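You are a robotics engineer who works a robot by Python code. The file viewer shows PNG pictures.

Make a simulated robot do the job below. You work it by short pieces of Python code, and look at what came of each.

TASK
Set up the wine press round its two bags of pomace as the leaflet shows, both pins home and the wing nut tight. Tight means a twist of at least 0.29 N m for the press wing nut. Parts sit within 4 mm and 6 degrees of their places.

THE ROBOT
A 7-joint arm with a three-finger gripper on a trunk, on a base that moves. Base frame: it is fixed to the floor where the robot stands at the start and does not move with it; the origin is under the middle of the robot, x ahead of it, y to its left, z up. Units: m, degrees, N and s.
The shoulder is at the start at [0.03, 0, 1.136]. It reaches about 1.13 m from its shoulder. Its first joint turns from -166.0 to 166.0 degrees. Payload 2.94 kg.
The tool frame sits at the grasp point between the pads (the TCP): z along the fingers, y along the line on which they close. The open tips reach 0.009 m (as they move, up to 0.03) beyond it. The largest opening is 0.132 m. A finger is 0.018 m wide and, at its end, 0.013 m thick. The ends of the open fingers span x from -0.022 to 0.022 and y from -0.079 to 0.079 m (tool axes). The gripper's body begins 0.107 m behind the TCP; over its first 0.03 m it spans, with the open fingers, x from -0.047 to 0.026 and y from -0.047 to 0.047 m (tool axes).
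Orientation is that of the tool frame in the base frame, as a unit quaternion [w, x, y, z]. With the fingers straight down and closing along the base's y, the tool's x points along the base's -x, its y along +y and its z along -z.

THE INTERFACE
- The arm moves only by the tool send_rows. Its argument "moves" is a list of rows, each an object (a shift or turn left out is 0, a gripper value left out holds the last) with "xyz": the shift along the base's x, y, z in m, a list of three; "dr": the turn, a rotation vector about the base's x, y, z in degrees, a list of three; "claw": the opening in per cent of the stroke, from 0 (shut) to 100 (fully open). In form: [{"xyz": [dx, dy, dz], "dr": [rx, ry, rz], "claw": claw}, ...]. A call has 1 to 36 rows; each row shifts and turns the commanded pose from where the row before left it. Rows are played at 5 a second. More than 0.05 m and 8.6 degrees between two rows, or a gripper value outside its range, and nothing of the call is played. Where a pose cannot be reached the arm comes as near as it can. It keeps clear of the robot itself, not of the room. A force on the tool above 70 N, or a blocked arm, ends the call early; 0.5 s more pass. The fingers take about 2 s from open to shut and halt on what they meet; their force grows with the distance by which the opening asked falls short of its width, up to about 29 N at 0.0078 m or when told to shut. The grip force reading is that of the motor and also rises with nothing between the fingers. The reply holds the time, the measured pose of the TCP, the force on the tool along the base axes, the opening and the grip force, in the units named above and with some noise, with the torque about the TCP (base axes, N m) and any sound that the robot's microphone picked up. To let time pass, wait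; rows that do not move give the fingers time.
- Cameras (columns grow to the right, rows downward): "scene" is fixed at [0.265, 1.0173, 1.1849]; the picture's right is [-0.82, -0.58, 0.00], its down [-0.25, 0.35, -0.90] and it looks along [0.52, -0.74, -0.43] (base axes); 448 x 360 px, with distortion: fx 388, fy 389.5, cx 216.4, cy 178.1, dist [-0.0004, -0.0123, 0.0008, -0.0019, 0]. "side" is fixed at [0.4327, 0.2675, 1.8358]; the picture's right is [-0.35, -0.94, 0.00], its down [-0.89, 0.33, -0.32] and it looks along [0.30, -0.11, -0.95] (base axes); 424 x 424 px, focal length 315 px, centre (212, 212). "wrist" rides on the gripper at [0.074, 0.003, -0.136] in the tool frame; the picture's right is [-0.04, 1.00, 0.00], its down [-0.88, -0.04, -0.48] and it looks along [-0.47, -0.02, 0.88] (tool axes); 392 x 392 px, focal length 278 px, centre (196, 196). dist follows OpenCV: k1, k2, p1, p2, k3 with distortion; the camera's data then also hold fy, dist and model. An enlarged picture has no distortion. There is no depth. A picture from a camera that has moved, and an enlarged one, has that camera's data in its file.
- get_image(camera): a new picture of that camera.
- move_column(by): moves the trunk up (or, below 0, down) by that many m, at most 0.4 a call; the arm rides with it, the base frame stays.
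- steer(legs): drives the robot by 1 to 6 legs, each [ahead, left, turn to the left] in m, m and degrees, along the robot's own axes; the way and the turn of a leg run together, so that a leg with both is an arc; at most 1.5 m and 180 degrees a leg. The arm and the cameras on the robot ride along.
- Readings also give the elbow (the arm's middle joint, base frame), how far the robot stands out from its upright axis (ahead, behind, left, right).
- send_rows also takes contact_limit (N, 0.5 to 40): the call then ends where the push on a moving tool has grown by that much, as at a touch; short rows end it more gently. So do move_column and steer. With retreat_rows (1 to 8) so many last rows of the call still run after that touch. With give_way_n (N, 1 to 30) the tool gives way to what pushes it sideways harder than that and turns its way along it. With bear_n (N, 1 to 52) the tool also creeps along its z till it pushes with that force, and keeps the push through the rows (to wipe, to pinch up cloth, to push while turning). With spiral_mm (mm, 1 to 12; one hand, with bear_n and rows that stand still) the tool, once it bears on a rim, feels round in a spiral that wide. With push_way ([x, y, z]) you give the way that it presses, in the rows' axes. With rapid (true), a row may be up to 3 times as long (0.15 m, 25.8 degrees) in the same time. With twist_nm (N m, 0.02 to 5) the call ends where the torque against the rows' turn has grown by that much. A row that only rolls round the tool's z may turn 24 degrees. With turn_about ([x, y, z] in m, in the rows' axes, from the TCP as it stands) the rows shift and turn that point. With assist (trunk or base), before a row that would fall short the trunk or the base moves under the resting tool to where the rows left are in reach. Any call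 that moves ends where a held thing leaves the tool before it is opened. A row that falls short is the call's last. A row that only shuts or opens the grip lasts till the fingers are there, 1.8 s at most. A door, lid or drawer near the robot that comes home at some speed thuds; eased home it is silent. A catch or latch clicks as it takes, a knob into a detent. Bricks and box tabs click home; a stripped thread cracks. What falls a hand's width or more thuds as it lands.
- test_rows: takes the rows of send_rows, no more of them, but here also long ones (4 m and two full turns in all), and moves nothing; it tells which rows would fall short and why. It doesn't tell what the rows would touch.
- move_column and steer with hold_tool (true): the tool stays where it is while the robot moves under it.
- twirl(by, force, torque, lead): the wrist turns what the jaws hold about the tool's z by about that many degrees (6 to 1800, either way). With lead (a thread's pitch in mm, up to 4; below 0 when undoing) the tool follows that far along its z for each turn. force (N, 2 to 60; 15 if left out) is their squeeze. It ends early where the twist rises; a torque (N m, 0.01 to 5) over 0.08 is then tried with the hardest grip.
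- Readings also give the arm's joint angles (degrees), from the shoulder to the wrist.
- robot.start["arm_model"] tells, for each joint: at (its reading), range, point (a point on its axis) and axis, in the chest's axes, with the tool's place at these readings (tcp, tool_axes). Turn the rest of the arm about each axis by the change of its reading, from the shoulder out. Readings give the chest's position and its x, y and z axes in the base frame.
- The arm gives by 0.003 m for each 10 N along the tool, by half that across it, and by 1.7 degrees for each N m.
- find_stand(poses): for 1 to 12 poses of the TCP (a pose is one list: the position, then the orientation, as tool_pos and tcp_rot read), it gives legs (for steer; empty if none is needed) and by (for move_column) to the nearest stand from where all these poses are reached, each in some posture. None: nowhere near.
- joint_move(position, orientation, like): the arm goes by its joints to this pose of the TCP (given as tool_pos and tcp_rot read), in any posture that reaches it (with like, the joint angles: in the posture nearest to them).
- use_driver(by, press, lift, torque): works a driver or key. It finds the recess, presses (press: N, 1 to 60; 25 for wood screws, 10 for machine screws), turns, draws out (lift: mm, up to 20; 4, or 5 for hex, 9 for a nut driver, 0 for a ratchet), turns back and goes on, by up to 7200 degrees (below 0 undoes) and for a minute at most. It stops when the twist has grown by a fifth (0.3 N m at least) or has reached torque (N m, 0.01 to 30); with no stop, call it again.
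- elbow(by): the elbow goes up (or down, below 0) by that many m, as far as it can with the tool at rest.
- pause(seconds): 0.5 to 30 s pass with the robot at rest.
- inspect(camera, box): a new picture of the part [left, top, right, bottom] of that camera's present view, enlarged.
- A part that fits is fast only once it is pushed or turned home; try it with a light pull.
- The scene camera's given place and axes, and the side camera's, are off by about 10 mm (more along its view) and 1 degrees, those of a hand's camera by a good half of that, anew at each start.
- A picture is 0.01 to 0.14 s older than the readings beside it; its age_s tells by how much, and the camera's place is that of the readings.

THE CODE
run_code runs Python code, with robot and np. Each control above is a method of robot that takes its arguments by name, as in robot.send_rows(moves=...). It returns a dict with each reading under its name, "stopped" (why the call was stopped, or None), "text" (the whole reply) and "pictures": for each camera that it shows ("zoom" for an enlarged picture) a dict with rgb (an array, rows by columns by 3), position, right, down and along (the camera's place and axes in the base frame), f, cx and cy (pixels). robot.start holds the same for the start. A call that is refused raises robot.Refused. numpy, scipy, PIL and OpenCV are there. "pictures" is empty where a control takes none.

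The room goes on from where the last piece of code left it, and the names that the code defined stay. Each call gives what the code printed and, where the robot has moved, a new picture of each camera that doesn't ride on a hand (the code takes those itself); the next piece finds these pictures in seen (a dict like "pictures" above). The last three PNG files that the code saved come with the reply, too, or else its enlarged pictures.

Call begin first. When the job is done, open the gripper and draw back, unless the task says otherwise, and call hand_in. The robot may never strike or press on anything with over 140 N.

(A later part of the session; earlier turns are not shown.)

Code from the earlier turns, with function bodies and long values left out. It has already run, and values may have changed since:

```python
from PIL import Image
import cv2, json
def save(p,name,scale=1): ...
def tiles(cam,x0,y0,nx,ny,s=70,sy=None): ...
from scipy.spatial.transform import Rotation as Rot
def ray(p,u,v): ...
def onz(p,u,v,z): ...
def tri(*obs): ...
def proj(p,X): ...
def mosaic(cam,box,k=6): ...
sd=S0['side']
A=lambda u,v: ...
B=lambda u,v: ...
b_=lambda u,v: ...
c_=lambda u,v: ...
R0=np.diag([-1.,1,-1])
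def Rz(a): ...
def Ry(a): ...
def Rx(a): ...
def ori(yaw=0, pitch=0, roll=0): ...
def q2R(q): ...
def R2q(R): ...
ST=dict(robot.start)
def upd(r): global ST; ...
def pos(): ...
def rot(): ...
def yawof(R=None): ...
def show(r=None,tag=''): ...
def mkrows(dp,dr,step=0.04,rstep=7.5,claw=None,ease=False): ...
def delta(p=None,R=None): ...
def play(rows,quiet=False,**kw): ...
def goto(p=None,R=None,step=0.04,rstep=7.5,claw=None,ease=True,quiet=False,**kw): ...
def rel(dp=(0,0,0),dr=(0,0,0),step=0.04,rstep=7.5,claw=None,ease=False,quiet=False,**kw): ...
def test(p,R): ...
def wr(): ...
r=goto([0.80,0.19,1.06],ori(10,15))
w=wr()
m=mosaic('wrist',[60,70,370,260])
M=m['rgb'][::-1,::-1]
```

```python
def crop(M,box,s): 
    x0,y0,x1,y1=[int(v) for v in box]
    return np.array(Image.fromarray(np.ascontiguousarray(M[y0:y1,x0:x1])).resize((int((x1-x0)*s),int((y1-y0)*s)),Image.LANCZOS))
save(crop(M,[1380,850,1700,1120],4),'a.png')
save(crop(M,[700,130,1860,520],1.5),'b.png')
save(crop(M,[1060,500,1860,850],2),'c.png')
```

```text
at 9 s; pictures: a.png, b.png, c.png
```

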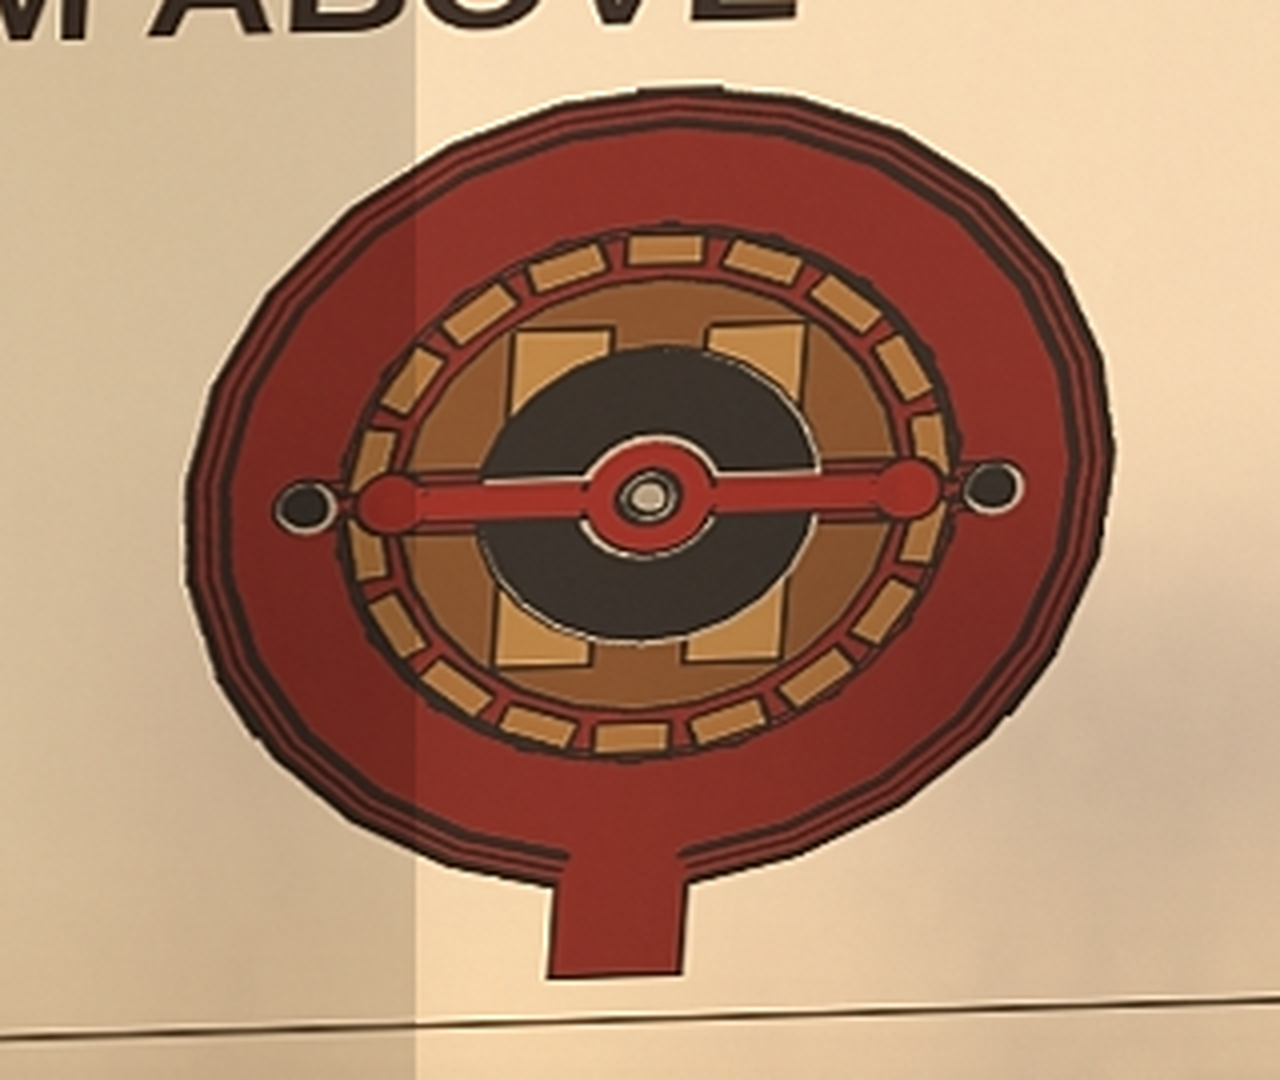

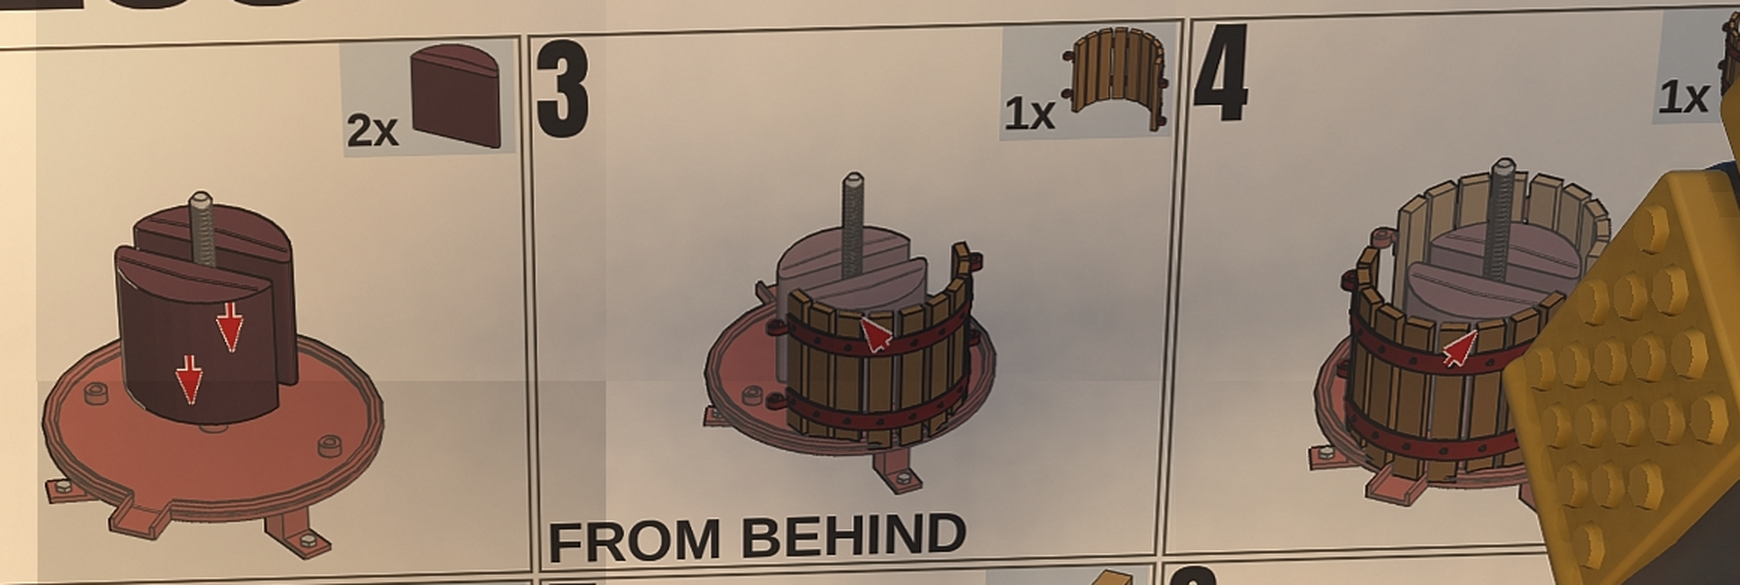

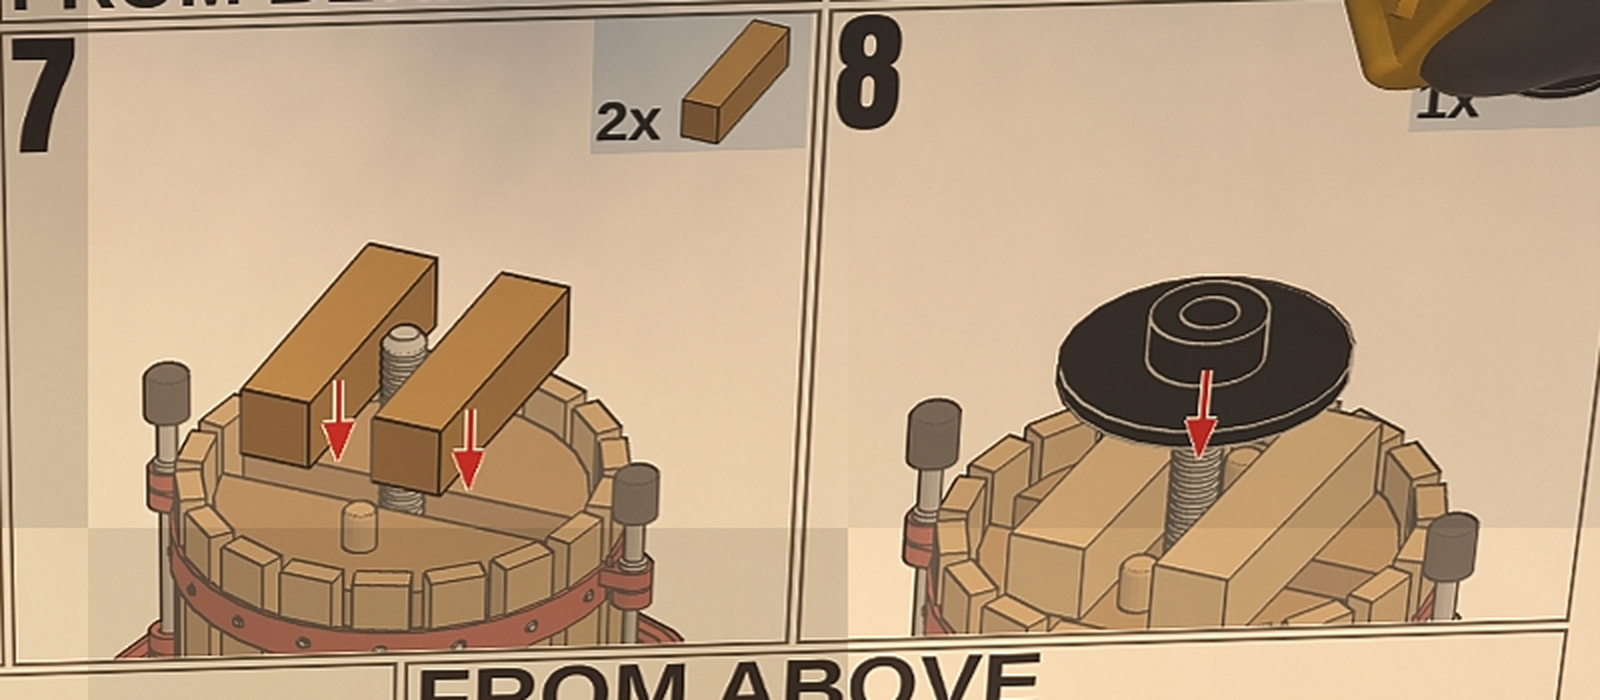

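```python
import time, pickle
LEAF=m; LEAF['tp']=pos(); LEAF['tR']=rot()
CP=np.array([0.074,0.003,-0.136])
w=wr()
CR=w['tR'].T@np.stack([w['right'],w['down'],w['along']],1); CP=w['tR'].T@(w['position']-w['tp']); print(CR,CP)
def lookpose(T,yaw,pitch,dist,roll=0,v=140,u=196):
    R=ori(yaw,pitch,roll); d=R@CR@np.array([(u-196)/277.6,(v-196)/277.6,1]); d/=np.linalg.norm(d)
    return np.array(T)-d*dist-R@CP,R
def wm(k=3,box=(0,0,392,350)):
    ps=[];Rs=[]
    for i in range(2):
        r=upd(robot.get_image(camera='wrist')); ps.append(pos()); Rs.append(rot())
    p=mosaic('wrist',list(box),k); p['tp']=np.mean(ps,0); p['tR']=Rot.from_matrix(np.array(Rs)).mean().as_matrix(); p['J']=ST['joint angles']; return p
T=[0.82,0.27,0.75]
plan=[(10,0,0.5,0),(10,20,0.55,0),(-30,5,0.52,0),(-70,0,0.5,0),(50,5,0.52,0),(90,0,0.5,0),(10,-18,0.48,0),(10,0,0.52,20),(10,0,0.52,-20)]
for y,p,d,ro in plan:
    P,R=lookpose(T,y,p,d,ro); print(y,p,P); test(P,R)
t0=time.time(); x=wm(); print(time.time()-t0, ST['t'])
for i in range(4):
    r=robot.get_image(camera='wrist'); print(r.get('tool_pos'),r.get('tcp_rot'),r['pictures']['wrist']['position'],r['pictures']['wrist']['along'])
print(r['text'])
```

```text
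[[-0.0447 -0.879  -0.4747]
 [ 0.999  -0.04   -0.0201]
 [-0.0013 -0.475   0.8799]] [ 0.0727  0.0037 -0.1342]
10 0 [0.7477 0.2595 1.094 ]
every row is in reach
10 20 [0.6065 0.2352 1.0883]
every row is in reach
-30 5 [0.7258 0.3272 1.1049]
every row is in reach
-70 0 [0.7971 0.3394 1.094 ]
every row is in reach
50 5 [0.7473 0.1871 1.1049]
every row is in reach
90 0 [0.8178 0.197  1.094 ]
every row is in reach
10 -18 [0.8556 0.2783 1.0798]
would fall short: row 1 (row 1: the arm is stretched; short by 0.051 m and 15.0 degrees; no clear posture reaches the last pose from here; it does with the base 0.2 m ahead and 0.0 to the left; with assist the robot looks for a place from which the rows are in reach)
10 0 [0.7635 0.1362 1.0921]
every row is in reach
10 0 [0.7204 0.3809 1.0904]
every row is in reach
14.308024406433105 8.9
None None [0.696  0.1727 1.1714] [ 0.6785  0.1054 -0.727 ]
None None [0.696  0.1727 1.1714] [ 0.6785  0.1054 -0.727 ]
None None [0.696  0.1727 1.1714] [ 0.6785  0.1054 -0.727 ]
None None [0.696  0.1727 1.1714] [ 0.6785  0.1054 -0.727 ]
taken
at 9 s; pictures: scene, side, 088_zoom.png, 089_zoom.png, 090_zoom.png
```

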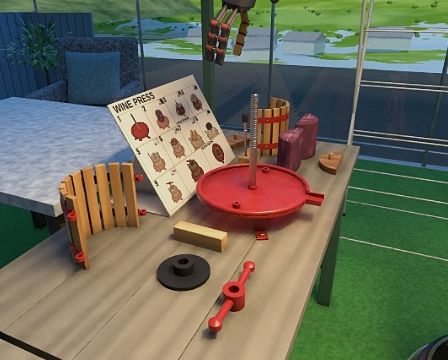

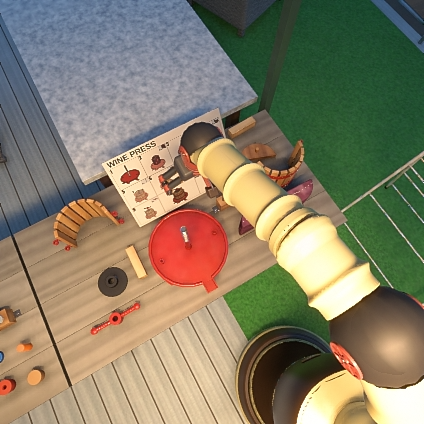

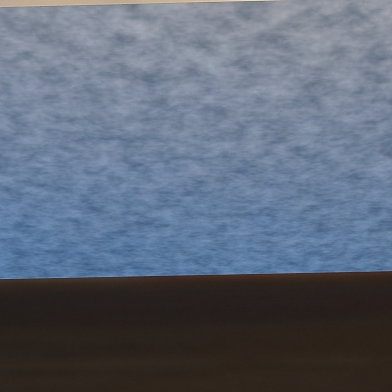

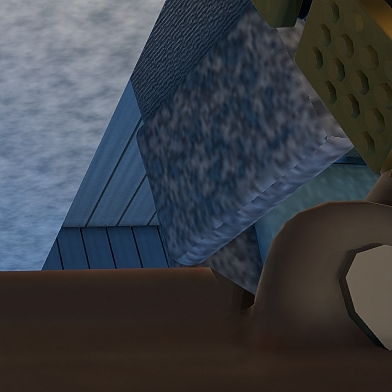

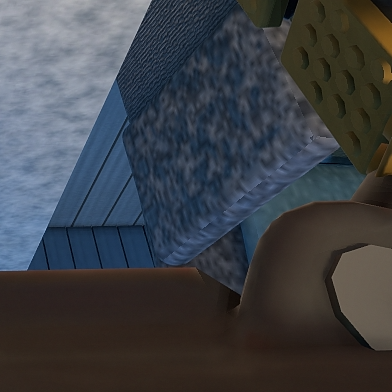

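```python
def wm(k=3,box=(4,0,388,350),wait=0.5):
    if wait: upd(robot.pause(seconds=wait))
    p=mosaic('wrist',list(box),k); p['tp']=pos(); p['tR']=rot(); p['J']=ST['joint angles']; return p
CAL=[]
for y,p,d,ro in [(10,0,0.5,0),(10,20,0.55,0),(-30,5,0.52,0),(-70,0,0.5,0),(10,0,0.52,-20),(10,0,0.52,20),(50,5,0.52,0),(90,0,0.5,0)]:
    P,R=lookpose(T,y,p,d,ro)
    r=goto(P,R)
    if r['stopped']: break
    x=wm(); CAL.append(x)
    Cc=x['tR'].T@np.stack([x['right'],x['down'],x['along']],1)
    print('   ',x['tR'].T@(x['position']-x['tp']),Rot.from_matrix(CR.T@Cc).as_rotvec(degrees=True))
ims=[cv2.resize(c['rgb'],None,fx=0.35,fy=0.35,interpolation=cv2.INTER_AREA) for c in CAL]
save(np.vstack([np.hstack(ims[:4]),np.hstack(ims[4:8])]),'a.png')
```

```text
t 10.4 pos [0.7471, 0.2604, 1.0935] yaw 9.8 z [ 0.001 -0.006 -1.   ] F [0.4, -0.7, -0.1] M [-0.04, 0.03, -0.01] w 0.132 g 0.0 J [-19, 38, 7, 60, 0, 74, 9]  []
    [ 0.0725  0.003  -0.1347] [-0.09    0.0411 -0.136 ]
 t 13.6 pos [0.6065, 0.234, 1.0897] yaw 10.0 z [ 0.339  0.059 -0.939] F [-0.4, 0.1, 0.3] M [-0.01, 0.03, -0.02] w 0.132 g 0.0 J [-22, 3, 21, 100, -6, 35, 17]  []
    [ 0.074   0.0045 -0.1358] [-0.1532  0.0339 -0.116 ]
 t 16.9 pos [0.7266, 0.3273, 1.1037] yaw -30.1 z [ 0.074 -0.047 -0.996] F [0.7, -0.4, -0.5] M [-0.03, 0.03, 0.0] w 0.132 g 0.1 J [-25, 36, 9, 61, -4, 71, 56]  []
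    [ 0.0727  0.0027 -0.1344] [ 0.001   0.0362 -0.1866]
 t 19.7 pos [0.7931, 0.3387, 1.0811] yaw -70.0 z [-0.035 -0.012 -0.999] F [0.5, 0.1, 0.3] M [0.01, 0.0, 0.01] w 0.132 g 0.1 J [-23, 58, 0, 35, 1, 88, 93]  []
    [ 0.0728  0.0025 -0.1362] [-0.0604  0.052  -0.1367]
 t 21.4 pos [0.7888, 0.3415, 1.0889] yaw -63.5 z [-0.034 -0.033 -0.999] F [0.3, 0.6, -0.2] M [0.02, 0.01, -0.01] w 0.132 g 0.1 J [-24, 58, -1, 35, 0, 90, 87]  []
    [ 0.0745  0.0034 -0.1355] [-0.0806 -0.0259 -0.1496]
 t 25.8 pos [0.7624, 0.1377, 1.0979] yaw 10.0 z [-0.063  0.358 -0.932] F [0.0, -0.9, -0.6] M [-0.01, 0.01, -0.02] w 0.132 g 0.0 J [-1, 36, 10, 60, 23, 77, -15]  []
    [ 0.0729  0.0019 -0.1348] [-0.0343 -0.0343 -0.0482]
 t 28.6 pos [0.7483, 0.1868, 1.1045] yaw 50.2 z [ 0.053  0.071 -0.996] F [0.6, 0.1, 0.7] M [-0.02, 0.01, 0.01] w 0.132 g 0.0 J [-12, 29, 12, 65, 5, 69, -40]  []
    [ 0.0739  0.0035 -0.1341] [-0.0276 -0.047  -0.0805]
 t 31.3 pos [0.8171, 0.1981, 1.094] yaw 90.0 z [-0.01  -0.004 -1.   ] F [-0.6, -0.4, 0.3] M [0.0, 0.0, 0.01] w 0.132 g 0.1 J [-13, 49, 4, 43, 1, 84, -78]  []
    [ 0.0746  0.0035 -0.1359] [-0.1101 -0.1363 -0.2616]
at 32 s; pictures: scene, side, a.png
```

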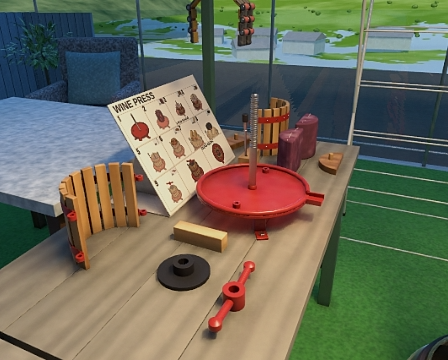

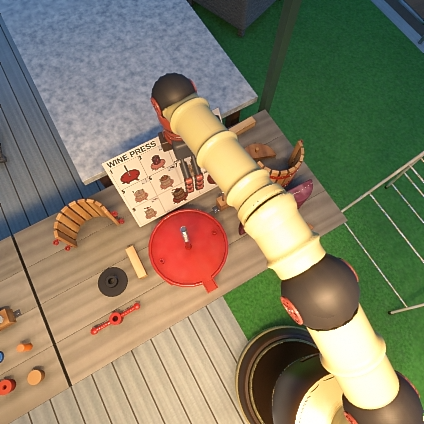

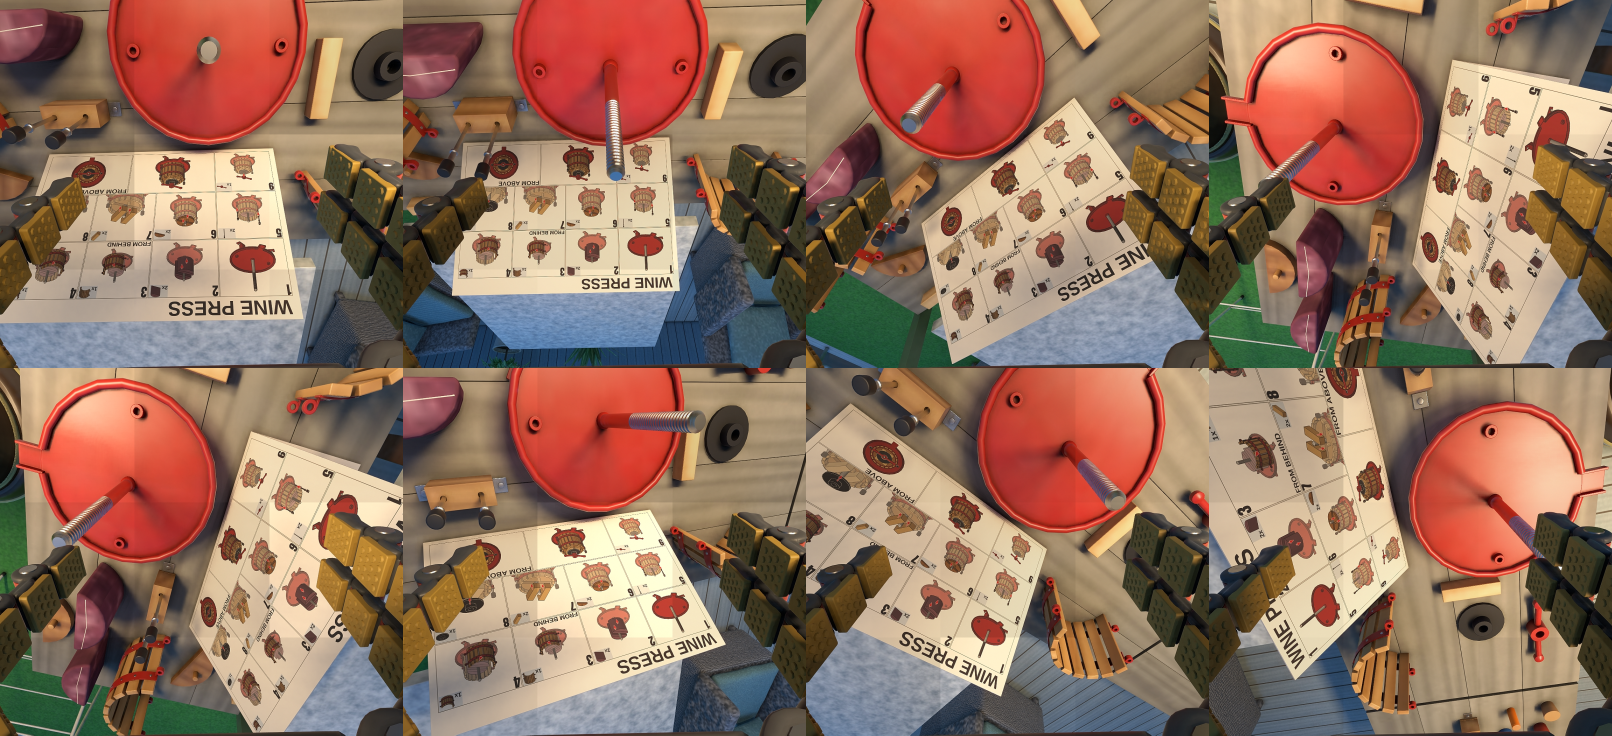

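```python
from scipy.optimize import least_squares
def show(r=None,tag=''):
    r=r or ST
    R=q2R(r['tcp_rot'])
    std=('t:','tool_pos','tcp_rot','ft_force','moment','width','gripper_force','joint angles','elbow','joints allow','trunk travel','robot x','stands out','chest')
    extra=[l for l in r['text'].split('\n') if not l.startswith(std)]
    print(tag,'t',r['t'],'pos',r['tool_pos'],'yaw %.1f'%yawof(R),'z',np.round(R[:,2],3),'F',r['ft_force'],'M',r['moment'],'w',r['width'],'g',r['gripper_force'],'J',np.round(r['joint angles']).astype(int).tolist(),'STOP:'+str(r['stopped']) if r['stopped'] else '',extra if extra else '')
sift=cv2.SIFT_create(6000,contrastThreshold=0.03)
VIEWS=CAL+[LEAF]
feats=[]
for c in VIEWS:
    g=cv2.cvtColor(c['rgb'],cv2.COLOR_RGB2GRAY); k,d=sift.detectAndCompute(g,None); feats.append((np.array([p.pt for p in k]),d))
bf=cv2.BFMatcher()
pairs=[]
for i in range(len(VIEWS)):
    for j in range(i+1,len(VIEWS)):
        ms=bf.knnMatch(feats[i][1],feats[j][1],k=2)
        ms=[a for a,b in ms if a.distance<0.75*b.distance]
        a=feats[i][0][[x.queryIdx for x in ms]];b=feats[j][0][[x.trainIdx for x in ms]]
        keep=[]
        for n in range(len(a)):
            if np.linalg.norm(np.array(VIEWS[i]['position'])-VIEWS[j]['position'])<0.03: break
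            X,e=tri((VIEWS[i],*a[n]),(VIEWS[j],*b[n]))
            if e[0]<0.008 and 0.65<X[2]<0.98 and 0.78<X[0]<1.1 and 0.05<X[1]<0.5: keep.append(n)
        if len(keep)>10:
            H,inl=cv2.findHomography(a[keep],b[keep],cv2.RANSAC,1.5); keep=np.array(keep)[inl.ravel()>0]
            if len(keep)>10: pairs.append((i,j,a[keep],b[keep]))
print([(i,j,len(a)) for i,j,a,b in pairs])
def camRT(p): return np.stack([p['right'],p['down'],p['along']],1),np.array(p['position'],float)
def orth(R):
    u,s,vt=np.linalg.svd(R);return u@vt
def nrm(p,uv,off=0.5,fs=1): return np.c_[(uv[:,0]+off-p['cx'])/(p['f']*fs),(uv[:,1]+off-p['cy'])/(p['f']*fs),np.ones(len(uv))]
def res(x,use='cam',free=False):
    dR=Rot.from_rotvec(x[:3]).as_matrix();dt=x[3:6]
    n=np.array([np.cos(x[6])*np.cos(x[7]),np.cos(x[6])*np.sin(x[7]),np.sin(x[6])]);dd=x[8]
    PS=[]
    for k,c in enumerate(VIEWS):
        R,t=camRT(c);R=orth(R)
        if use=='tool': R=c['tR']@orth(CR); t=c['tp']+c['tR']@CP
        t=t+R@dt;R=R@dR
        if free:
            e=x[10+6*k:16+6*k]; R=Rot.from_rotvec(e[:3]).as_matrix()@R; t=t+e[3:]
        PS.append((R,t))
    out=[]
    for i,j,a,b in pairs:
        Xs=[]
        for k,uv in ((i,a),(j,b)):
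            R,t=PS[k];d=nrm(VIEWS[k],uv,0.25,1+x[9])@R.T
            Xs.append(t+d*((dd-n@t)/(d@n))[:,None])
        out.append(((Xs[0]-Xs[1])*1000/np.sqrt(len(a))*5).ravel())
    if free: out.append((x[10:].reshape(-1,6)*np.array([1/0.002]*3+[1/0.001]*3)).ravel()*0.15)
    return np.concatenate(out)
x0=np.r_[np.zeros(6),np.radians(45),np.radians(190),0,0]; n0=np.array([np.cos(x0[6])*np.cos(x0[7]),np.cos(x0[6])*np.sin(x0[7]),np.sin(x0[6])]); x0[8]=n0@[0.83,0.41,0.69]
for use in ('cam','tool'):
    s=least_squares(res,x0,args=(use,),x_scale=0.01); print(use,'rms mm',np.sqrt((s.fun**2).sum()/25/len(pairs)),np.degrees(s.x[:3]),s.x[3:6]*1000,np.degrees(s.x[6:8]),s.x[8:])
    s2=least_squares(res,np.r_[s.x,np.zeros(6*len(VIEWS))],args=(use,True),x_scale=0.01); print(' free rms mm',np.sqrt((s2.fun**2).sum()/25/len(pairs)),np.degrees(s2.x[:3]),s2.x[3:6]*1000,np.degrees(s2.x[6:8]),s2.x[8:10]); print(s2.x[10:].reshape(-1,6)*[57.3,57.3,57.3,1000,1000,1000])
    if use=='cam': SOL=s.x; SOL2=s2.x
```

```text
[(0, 1, 296), (0, 2, 283), (0, 3, 149), (0, 4, 160), (0, 5, 330), (0, 6, 325), (0, 7, 208), (0, 8, 308), (1, 2, 226), (1, 3, 68), (1, 4, 76), (1, 5, 280), (1, 6, 272), (1, 7, 95), (1, 8, 246), (2, 3, 219), (2, 4, 237), (2, 5, 135), (2, 6, 176), (2, 7, 71), (2, 8, 149), (3, 5, 32), (3, 6, 49), (3, 7, 29), (3, 8, 46), (4, 5, 40), (4, 6, 61), (4, 7, 24), (4, 8, 49), (5, 6, 360), (5, 7, 279), (5, 8, 303), (6, 7, 265), (6, 8, 263), (7, 8, 144)]
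cam rms mm 1.2409428281521784 [-0.3741 -0.0137 -0.6427] [0.149  4.9522 1.2374] [ 29.8133 189.7039] [-0.4179 -0.0051]
 free rms mm 0.2989538549439655 [-0.4215 -0.0035 -0.4655] [ 1.1826 -5.5166 64.4267] [ 30.0581 189.4529] [-0.396   0.0005]
[[ -0.1078  -0.0456  -0.0174   0.0141  -1.9362   2.0287]
 [  0.0427  -0.0551   0.0731   9.7947  -2.3278  -5.3898]
 [ -0.0245  -0.0597   0.0015   1.0849  -2.4172  -0.9468]
 [ -0.0428   0.0393  -0.0315   0.2885  -1.3809   2.1933]
 [ -0.0762   0.0344  -0.0163   0.8152  -1.4937   1.6758]
 [  0.0753   0.0498   0.0181   1.3136   2.9117  -2.0388]
 [  0.0255   0.0801   0.0248   2.7342   0.0681  -0.778 ]
 [ -0.0641   0.0268  -0.0564   1.6765  -0.173    0.5271]
 [ -0.0501   0.0864   0.0381 -17.7218   6.7491   2.7286]]
tool rms mm 1.5481079086335294 [-0.7621  0.3463 -0.2516] [-4.3643  3.463  -7.9385] [ 30.2021 189.3813] [-0.4074  0.0068]
 free rms mm 0.29778589316626985 [-0.4665 -0.0893 -0.5419] [ 1.0182 -4.8406 63.0135] [ 30.1015 189.3379] [-0.3935  0.0005]
[[ -0.0765  -0.0493   0.0124   0.7848  -2.0479   1.7647]
 [  0.0548  -0.1266   0.1132   9.4973  -0.9623  -4.6735]
 [ -0.0243  -0.0133   0.0767   1.3666  -3.2147  -1.6609]
 [ -0.085   -0.0193   0.0034  -0.3369  -2.0635   3.3083]
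 [ -0.154    0.0397  -0.0043   0.2579  -0.4161   1.9589]
 [  0.0766   0.1002  -0.0609   1.5364   2.4856  -2.6361]
 [ -0.0215   0.1462  -0.0311   2.3667   0.0214  -1.6782]
 [ -0.0617  -0.0741  -0.0011   1.6498  -1.2905   1.4301]
 [  0.0039   0.1747  -0.0383 -17.1224   7.4879   2.1867]]
at 32 s; pictures: none, as the robot has not moved
```

```python
def res(x,use='cam',free=False,fixf=True,wp=0.3):
    dR=Rot.from_rotvec(x[:3]).as_matrix();dt=x[3:6]
    n=np.array([np.cos(x[6])*np.cos(x[7]),np.cos(x[6])*np.sin(x[7]),np.sin(x[6])]);dd=x[8]
    PS=[]
    for k,c in enumerate(VIEWS):
        R,t=camRT(c);R=orth(R)
        if use=='tool': R=c['tR']@orth(CR); t=c['tp']+c['tR']@CP
        t=t+R@dt;R=R@dR
        if free:
            e=x[10+6*k:16+6*k]; R=Rot.from_rotvec(e[:3]).as_matrix()@R; t=t+e[3:]
        PS.append((R,t))
    out=[]
    for i,j,a,b in pairs:
        R,t=PS[i];d=nrm(VIEWS[i],a,0.25,1+x[9])@R.T
        X=t+d*((dd-n@t)/(d@n))[:,None]
        R,t=PS[j];Y=(X-t)@R
        out.append(((Y[:,:2]/Y[:,2:]-nrm(VIEWS[j],b,0.25,1+x[9])[:,:2])*833/np.sqrt(len(a))*5).ravel())
    if free: out.append((x[10:].reshape(-1,6)*np.array([1/0.002]*3+[1/0.001]*3)).ravel()*wp)
    out.append([x[9]*(1e4 if fixf else 0)])
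    return np.concatenate(out)
x0[6]=np.radians(30);n0=np.array([np.cos(x0[6])*np.cos(x0[7]),np.cos(x0[6])*np.sin(x0[7]),np.sin(x0[6])]); x0[8]=n0@[0.83,0.41,0.69]
for use in ('cam','tool'):
    s=least_squares(res,x0,args=(use,),x_scale=0.01); print(use,'rms px',np.sqrt((s.fun**2).sum()/25/len(pairs)),np.degrees(s.x[:3]),s.x[3:6]*1000,np.degrees(s.x[6:8]),s.x[8:])
    s2=least_squares(res,np.r_[s.x,np.zeros(6*len(VIEWS))],args=(use,True),x_scale=0.01); print(' free rms px',np.sqrt((s2.fun**2).sum()/25/len(pairs)),np.degrees(s2.x[:3]),s2.x[3:6]*1000,np.degrees(s2.x[6:8]),s2.x[8:10]); print(s2.x[10:].reshape(-1,6)*[57.3,57.3,57.3,1000,1000,1000])
    if use=='cam': SOL=s.x; SOL2=s2.x
```

```text
cam rms px 2.2061036089527035 [-0.3928 -0.0691 -0.6685] [ 0.6411  4.6871 -0.8518] [ 29.9014 189.7054] [-0.4162 -0.0001]
 free rms px 0.5613736046236854 [-0.4485 -0.1244 -0.2128] [ 0.3987  4.928  -2.1319] [ 30.0153 189.1954] [-0.4118 -0.    ]
[[-0.0691 -0.0414 -0.0186 -0.3149  0.2497  0.6619]
 [-0.0093 -0.0418  0.061   0.2976 -1.1453 -0.8258]
 [ 0.029  -0.0453  0.0137 -0.2517  0.9289  0.6789]
 [ 0.0438  0.0541 -0.0361 -0.1279 -0.3836 -0.7068]
 [-0.0067  0.0323 -0.0303  0.4483 -0.1314 -0.0073]
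 [ 0.1188 -0.0516 -0.002   0.0603  0.3004  0.068 ]
 [ 0.0296  0.0517  0.0187 -0.1302  0.1186  0.6674]
 [-0.0251 -0.0012 -0.0572  0.1174  0.3435 -0.8097]
 [-0.0916  0.039   0.0088 -0.0989 -0.2809  0.2733]]
tool rms px 2.6993053470350326 [-0.6982  0.3695 -0.295 ] [-4.3191  3.718  -5.36  ] [ 29.9577 189.2316] [-0.4127  0.0002]
 free rms px 0.561633585443213 [-0.4923 -0.2059 -0.2991] [ 0.3092  5.3206 -2.6438] [ 30.0585 189.0903] [-0.4092 -0.    ]
[[-0.0393 -0.0455  0.0111  0.4749  0.0856  0.4012]
 [ 0.0048 -0.1107  0.1026 -0.      0.1475 -0.1994]
 [ 0.0278  0.0001  0.0889  0.0893  0.0729 -0.0426]
 [-0.0021 -0.0047 -0.0014 -0.7847 -1.0476  0.4073]
 [-0.0878  0.0367 -0.018  -0.0667  1.0068  0.254 ]
 [ 0.1172  0.0017 -0.0813  0.3609 -0.1333 -0.5295]
 [-0.018   0.1195 -0.0369 -0.426   0.1388 -0.2043]
 [-0.0235 -0.1004 -0.0016  0.0019 -0.7789  0.1104]
 [-0.0368  0.1282 -0.0668  0.3504  0.5082 -0.1972]]
at 32 s; pictures: none, as the robot has not moved
```

```python
for nm,uv in dict(cornerR=(345,222),edge=(70,385),farcorner=(265,109),block2=(242,125),halfL=(82,200)).items(): print(nm,onz(sd,*uv,0.69 if nm not in('halfL','block2') else (0.84 if nm=='halfL' else 0.72)))
print(ST['text'])
def P7(p,R): return list(map(float,p))+list(map(float,R2q(R)))
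for nm,poses in dict(all=[P7([1.08,-0.1,0.73],ori(-70)),P7([0.93,0.59,0.83],ori(-80)),P7([0.685,0.264,1.1],ori(10))],
   right=[P7([1.08,-0.1,0.73],ori(-70)),P7([0.685,0.264,1.1],ori(10))],left=[P7([0.93,0.59,0.83],ori(-80)),P7([0.685,0.264,1.1],ori(10))]).items():
    print(nm,robot.find_stand(poses=poses)['text'])
m=mosaic('side',[200,280,424,424],2); save(m,'a.png',2)
m=mosaic('scene',[224,130,448,360],2); save(m,'b.png',2)
```

```text
cornerR [ 0.5757 -0.3242  0.69  ]
edge [0.3967 0.7722 0.69  ]
farcorner [ 1.1471 -0.2422  0.69  ]
block2 [ 1.0901 -0.1093  0.72  ]
halfL [0.936  0.5479 0.84  ]
t: 31.8
tool_pos: [0.8173, 0.198, 1.0939]
tcp_rot: [-0.005, -0.707, 0.707, 0.002]
ft_force: [0.0, -0.1, -0.5]
mean force: [-0.26, 0.6, 0.21]
moment: [-0.01, -0.01, 0.0]
width: 0.132
gripper_force: 0.0
joint angles: [-12.6, 48.6, 4.0, 43.1, 0.8, 83.5, -77.5]
elbow: [0.3908, 0.0809, 1.3715]
trunk travel left (down, up): [-0.188, 0.352]
robot x, y, heading: [-0.0004, -0.0026, 0.2]
stands out: [0.906, 0.269, 0.317, 0.269]
chest position: [0.0187, 0.0224, 1.1272]
chest axes: [[0.9999, -0.0003, -0.0165], [0.0, 0.9998, -0.0193], [0.0165, 0.0193, 0.9997]]
all legs: [[0.375, 0.15, 0.0]]
by: 0.1
right legs: [[0.375, -0.075, 0.0]]
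by: 0.1
left legs: [[0.3, 0.3, 0.0]]
by: 0.1
at 32 s; pictures: scene, side, a.png, b.png
```

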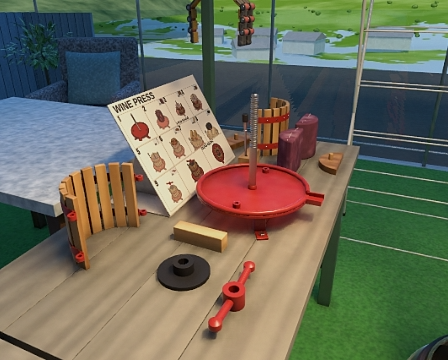

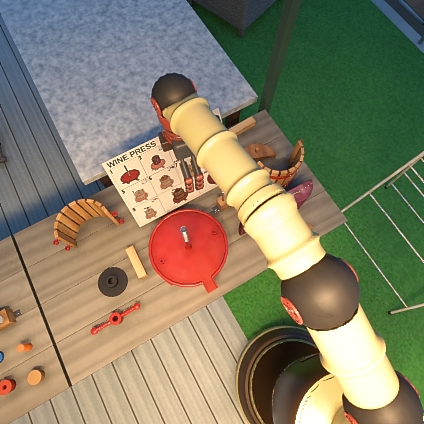

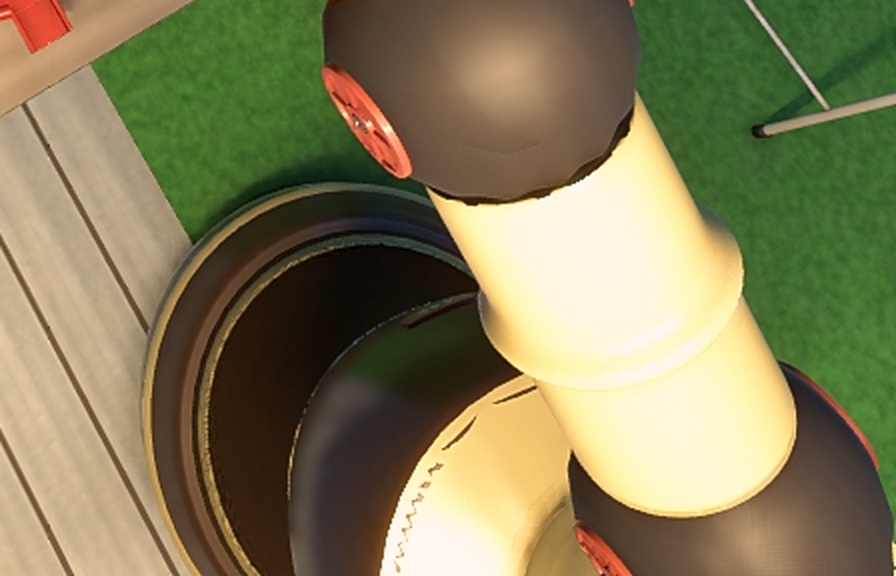

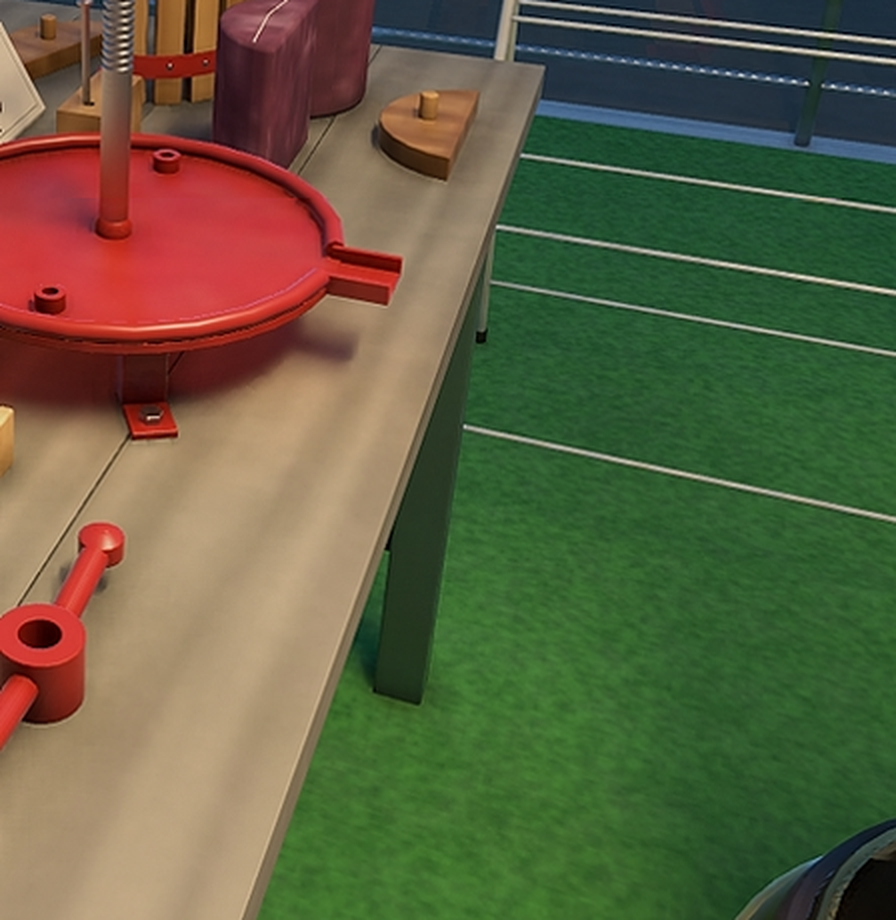

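```python
goto([0.55,0.12,1.14],ori(10))
r=upd(robot.steer(legs=[[0.19,0.15,0]])); print(r['text'])
for nm,p,R in [('halfL',[0.93,0.57,0.83],ori(-80)),('halfLhigh',[0.93,0.57,0.95],ori(-80)),('front',[0.60,0.25,0.88],ori(100)),('front2',[0.60,0.25,0.88],ori(-80)),('plateFar',[0.97,-0.12,0.74],ori(0)),('blk2',[1.09,-0.11,0.73],ori(-70)),('platenear',[0.616,-0.114,0.74],ori(0))]:
    print(nm);test(p,R)
```

```text
t 35.0 pos [0.551, 0.1194, 1.1387] yaw 9.9 z [ 0.007 -0.015 -1.   ] F [0.1, -0.2, -0.2] M [0.02, 0.0, 0.02] w 0.132 g 0.0 J [-11, 0, 19, 95, 0, 64, 1]  
t: 37.2
tool_pos: [0.7367, 0.2653, 1.1406]
tcp_rot: [0.004, -0.086, 0.996, -0.007]
ft_force: [0.8, -0.2, 0.3]
moment: [-0.03, 0.0, 0.0]
width: 0.132
gripper_force: 0.0
joint angles: [-10.3, 3.8, 18.9, 92.4, 0.3, 64.7, 0.1]
elbow: [0.3585, 0.1761, 1.5445]
trunk travel left (down, up): [-0.195, 0.345]
robot x, y, heading: [0.1911, 0.1472, -0.2]
stands out: [0.596, 0.302, 0.315, 0.271]
chest position: [0.1838, 0.17, 1.1323]
chest axes: [[1.0, -0.0015, 0.0061], [0.0016, 0.9998, -0.0179], [-0.0061, 0.0179, 0.9998]]
halfL
every row is in reach
halfLhigh
every row is in reach
front
every row is in reach
front2
every row is in reach
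plateFar
every row is in reach
blk2
would fall short: row 1 (row 1: the arm is stretched; short by 0.071 m and 9.0 degrees; no clear posture reaches the last pose from here; it does with the base 0.2 m ahead and 0.0 to the left; it does with the tool turned by [-13.0, -27.0, 0.0] degrees about the base axes; with assist the robot looks for a place from which the rows are in reach)
platenear
every row is in reach
at 37 s; pictures: scene, side
```

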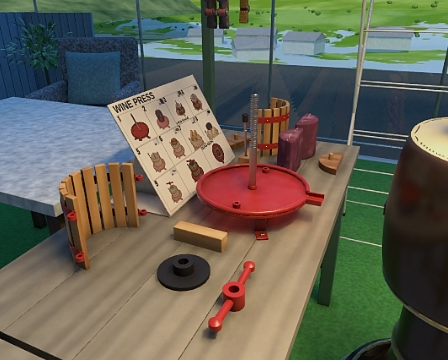

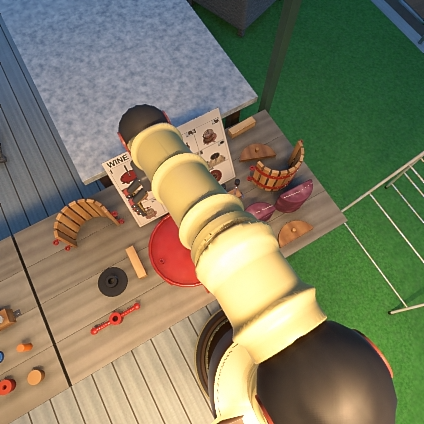

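```python
def canreach(p,R):
    dp,dr=delta(p,R)
    t=robot.test_rows(moves=[{'xyz':dp.tolist(),'dr':dr.tolist()}])['text']
    if 'every row' not in t: print('NO',np.round(p,3),t)
    return 'every row' in t
V2=[]
Tp=[0.78,0.27,0.76]
for T_,y,p,d,ro in [(Tp,10,-22,0.45,0),(Tp,10,30,0.52,0),(Tp,-80,5,0.47,0),(Tp,10,0,0.5,-25),(Tp,100,5,0.47,0),(Tp,160,-20,0.47,0),
                    ([0.80,0.57,0.75],100,5,0.45,0),([0.80,0.57,0.75],20,15,0.48,0),([0.76,0.57,0.75],20,-22,0.42,0)]:
    P,R=lookpose(T_,y,p,d,ro)
    assert P[2]>1.04,P
    if not canreach(P,R): continue
    r=goto(P,R)
    if r['stopped']: break
    V2.append(wm())
def sheet(L,name,s=0.35,n=4):
    ims=[cv2.resize(c['rgb'],None,fx=s,fy=s,interpolation=cv2.INTER_AREA) for c in L]
    while len(ims)%n: ims.append(ims[0]*0)
    save(np.vstack([np.hstack(ims[i:i+n]) for i in range(0,len(ims),n)]),name)
sheet(V2,'a.png')
```

```text
t 39.9 pos [0.8395, 0.2838, 1.0554] yaw 10.2 z [-0.37  -0.066 -0.927] F [0.2, 0.4, 0.0] M [-0.03, -0.03, 0.01] w 0.132 g 0.1 J [-10, 38, 12, 62, 1, 90, 0]  
Traceback (most recent call last):
  File "code15", line 12, in <module>
    assert P[2]>1.04,P
           ^^^^^^^^^
AssertionError: [0.5335 0.229  1.0351]
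at 40 s; pictures: scene, side, 214_zoom.png, 215_zoom.png, 216_zoom.png
```

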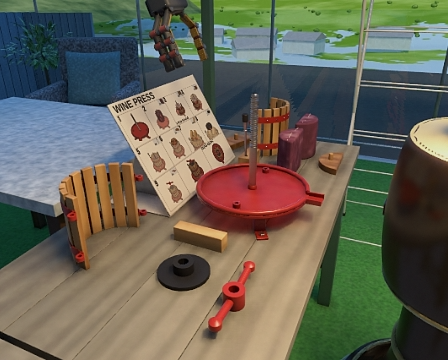

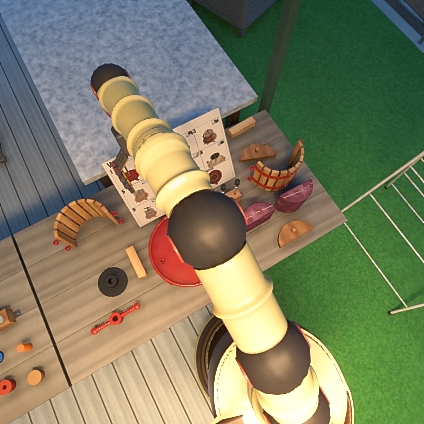

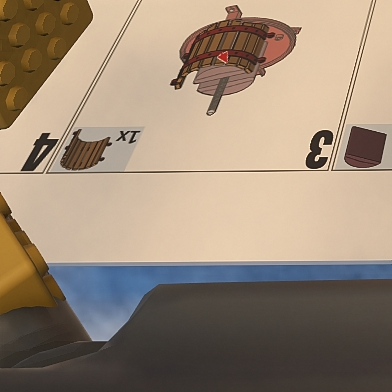

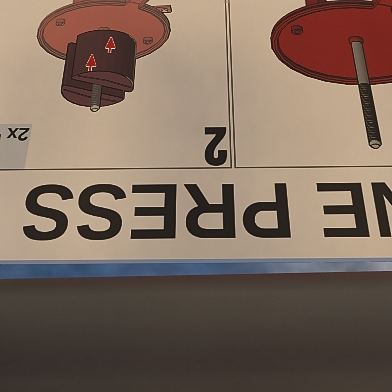

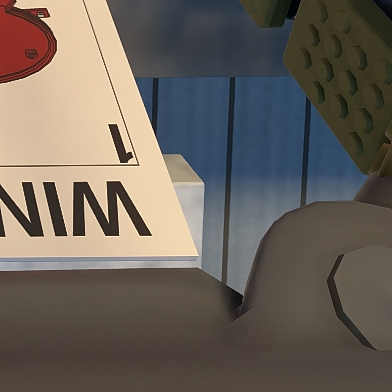

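```python
def sheet(L,name,s=0.35,n=4):
    ims=[cv2.resize(c['rgb'],None,fx=s,fy=s,interpolation=cv2.INTER_AREA) for c in L]
    while len(ims)%n: ims.append(ims[0]*0)
    save(np.vstack([np.hstack(ims[i:i+n]) for i in range(0,len(ims),n)]),name)
def survey(lst,zmin=1.06):
    out=[]
    for T_,y,p,d,ro in lst:
        P,R=lookpose(T_,y,p,d,ro); P[2]=max(P[2],zmin)
        if not canreach(P,R): continue
        r=goto(P,R)
        if r['stopped']: break
        out.append(wm())
    return out
V2+=survey([([0.86,0.28,0.78],10,28,0.5,0),(Tp,-80,5,0.47,0),(Tp,10,0,0.5,-25),(Tp,100,5,0.47,0),(Tp,160,-20,0.47,0),
                    ([0.80,0.57,0.75],100,5,0.45,0),([0.82,0.57,0.75],20,15,0.48,0),([0.76,0.57,0.75],20,-22,0.42,0)])
sheet(V2,'a.png',0.4,3)
```

```text
t 43.6 pos [0.6378, 0.2431, 1.0603] yaw 9.6 z [ 0.465  0.073 -0.882] F [0.5, -0.7, -0.3] M [0.03, -0.04, -0.01] w 0.132 g 0.1 J [-9, -24, 32, 126, 3, 18, -3]  
 t 47.6 pos [0.7639, 0.3593, 1.0696] yaw -80.1 z [ 0.027 -0.088 -0.996] F [0.4, -0.4, 0.0] M [-0.01, 0.02, 0.01] w 0.132 g 0.1 J [-21, 9, 28, 83, -5, 60, 104]  
 t 51.7 pos [0.6832, 0.4036, 1.0701] yaw 10.4 z [ 0.073 -0.417 -0.906] F [-0.1, -0.5, 0.3] M [0.0, -0.01, 0.0] w 0.132 g 0.1 J [-37, 9, 27, 88, -22, 70, 37]  
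 t 56.5 pos [0.7938, 0.1784, 1.0696] yaw 99.9 z [-0.014  0.082 -0.996] F [0.4, -0.1, -0.3] M [0.03, -0.01, -0.01] w 0.132 g 0.1 J [1, 12, 23, 86, 6, 60, -105]  
 t 59.9 pos [0.7352, 0.2852, 1.0775] yaw 160.1 z [ 0.322 -0.122 -0.939] F [0.6, -0.2, 0.2] M [0.01, -0.02, 0.03] w 0.132 g 0.1 J [-18, -5, 29, 104, -18, 39, -129]  
 t 63.2 pos [0.8133, 0.4873, 1.0583] yaw 99.7 z [-0.014  0.085 -0.996] F [-0.3, 0.2, -0.6] M [0.0, -0.06, -0.01] w 0.132 g 0.0 J [-26, 24, 20, 71, 7, 63, -77]  
 t 67.1 pos [0.6777, 0.5205, 1.0615] yaw 19.8 z [ 0.249  0.086 -0.965] F [-0.7, 0.3, -0.6] M [-0.01, 0.02, 0.0] w 0.132 g 0.0 J [-39, 1, 28, 96, -6, 40, 23]  
 t 69.7 pos [0.8104, 0.5893, 1.06] yaw 19.9 z [-0.362 -0.129 -0.923] F [0.5, -0.4, -0.4] M [-0.01, 0.0, -0.01] w 0.132 g 0.1 J [-33, 59, 2, 35, 6, 105, 13]
at 70 s; pictures: scene, side, a.png
```

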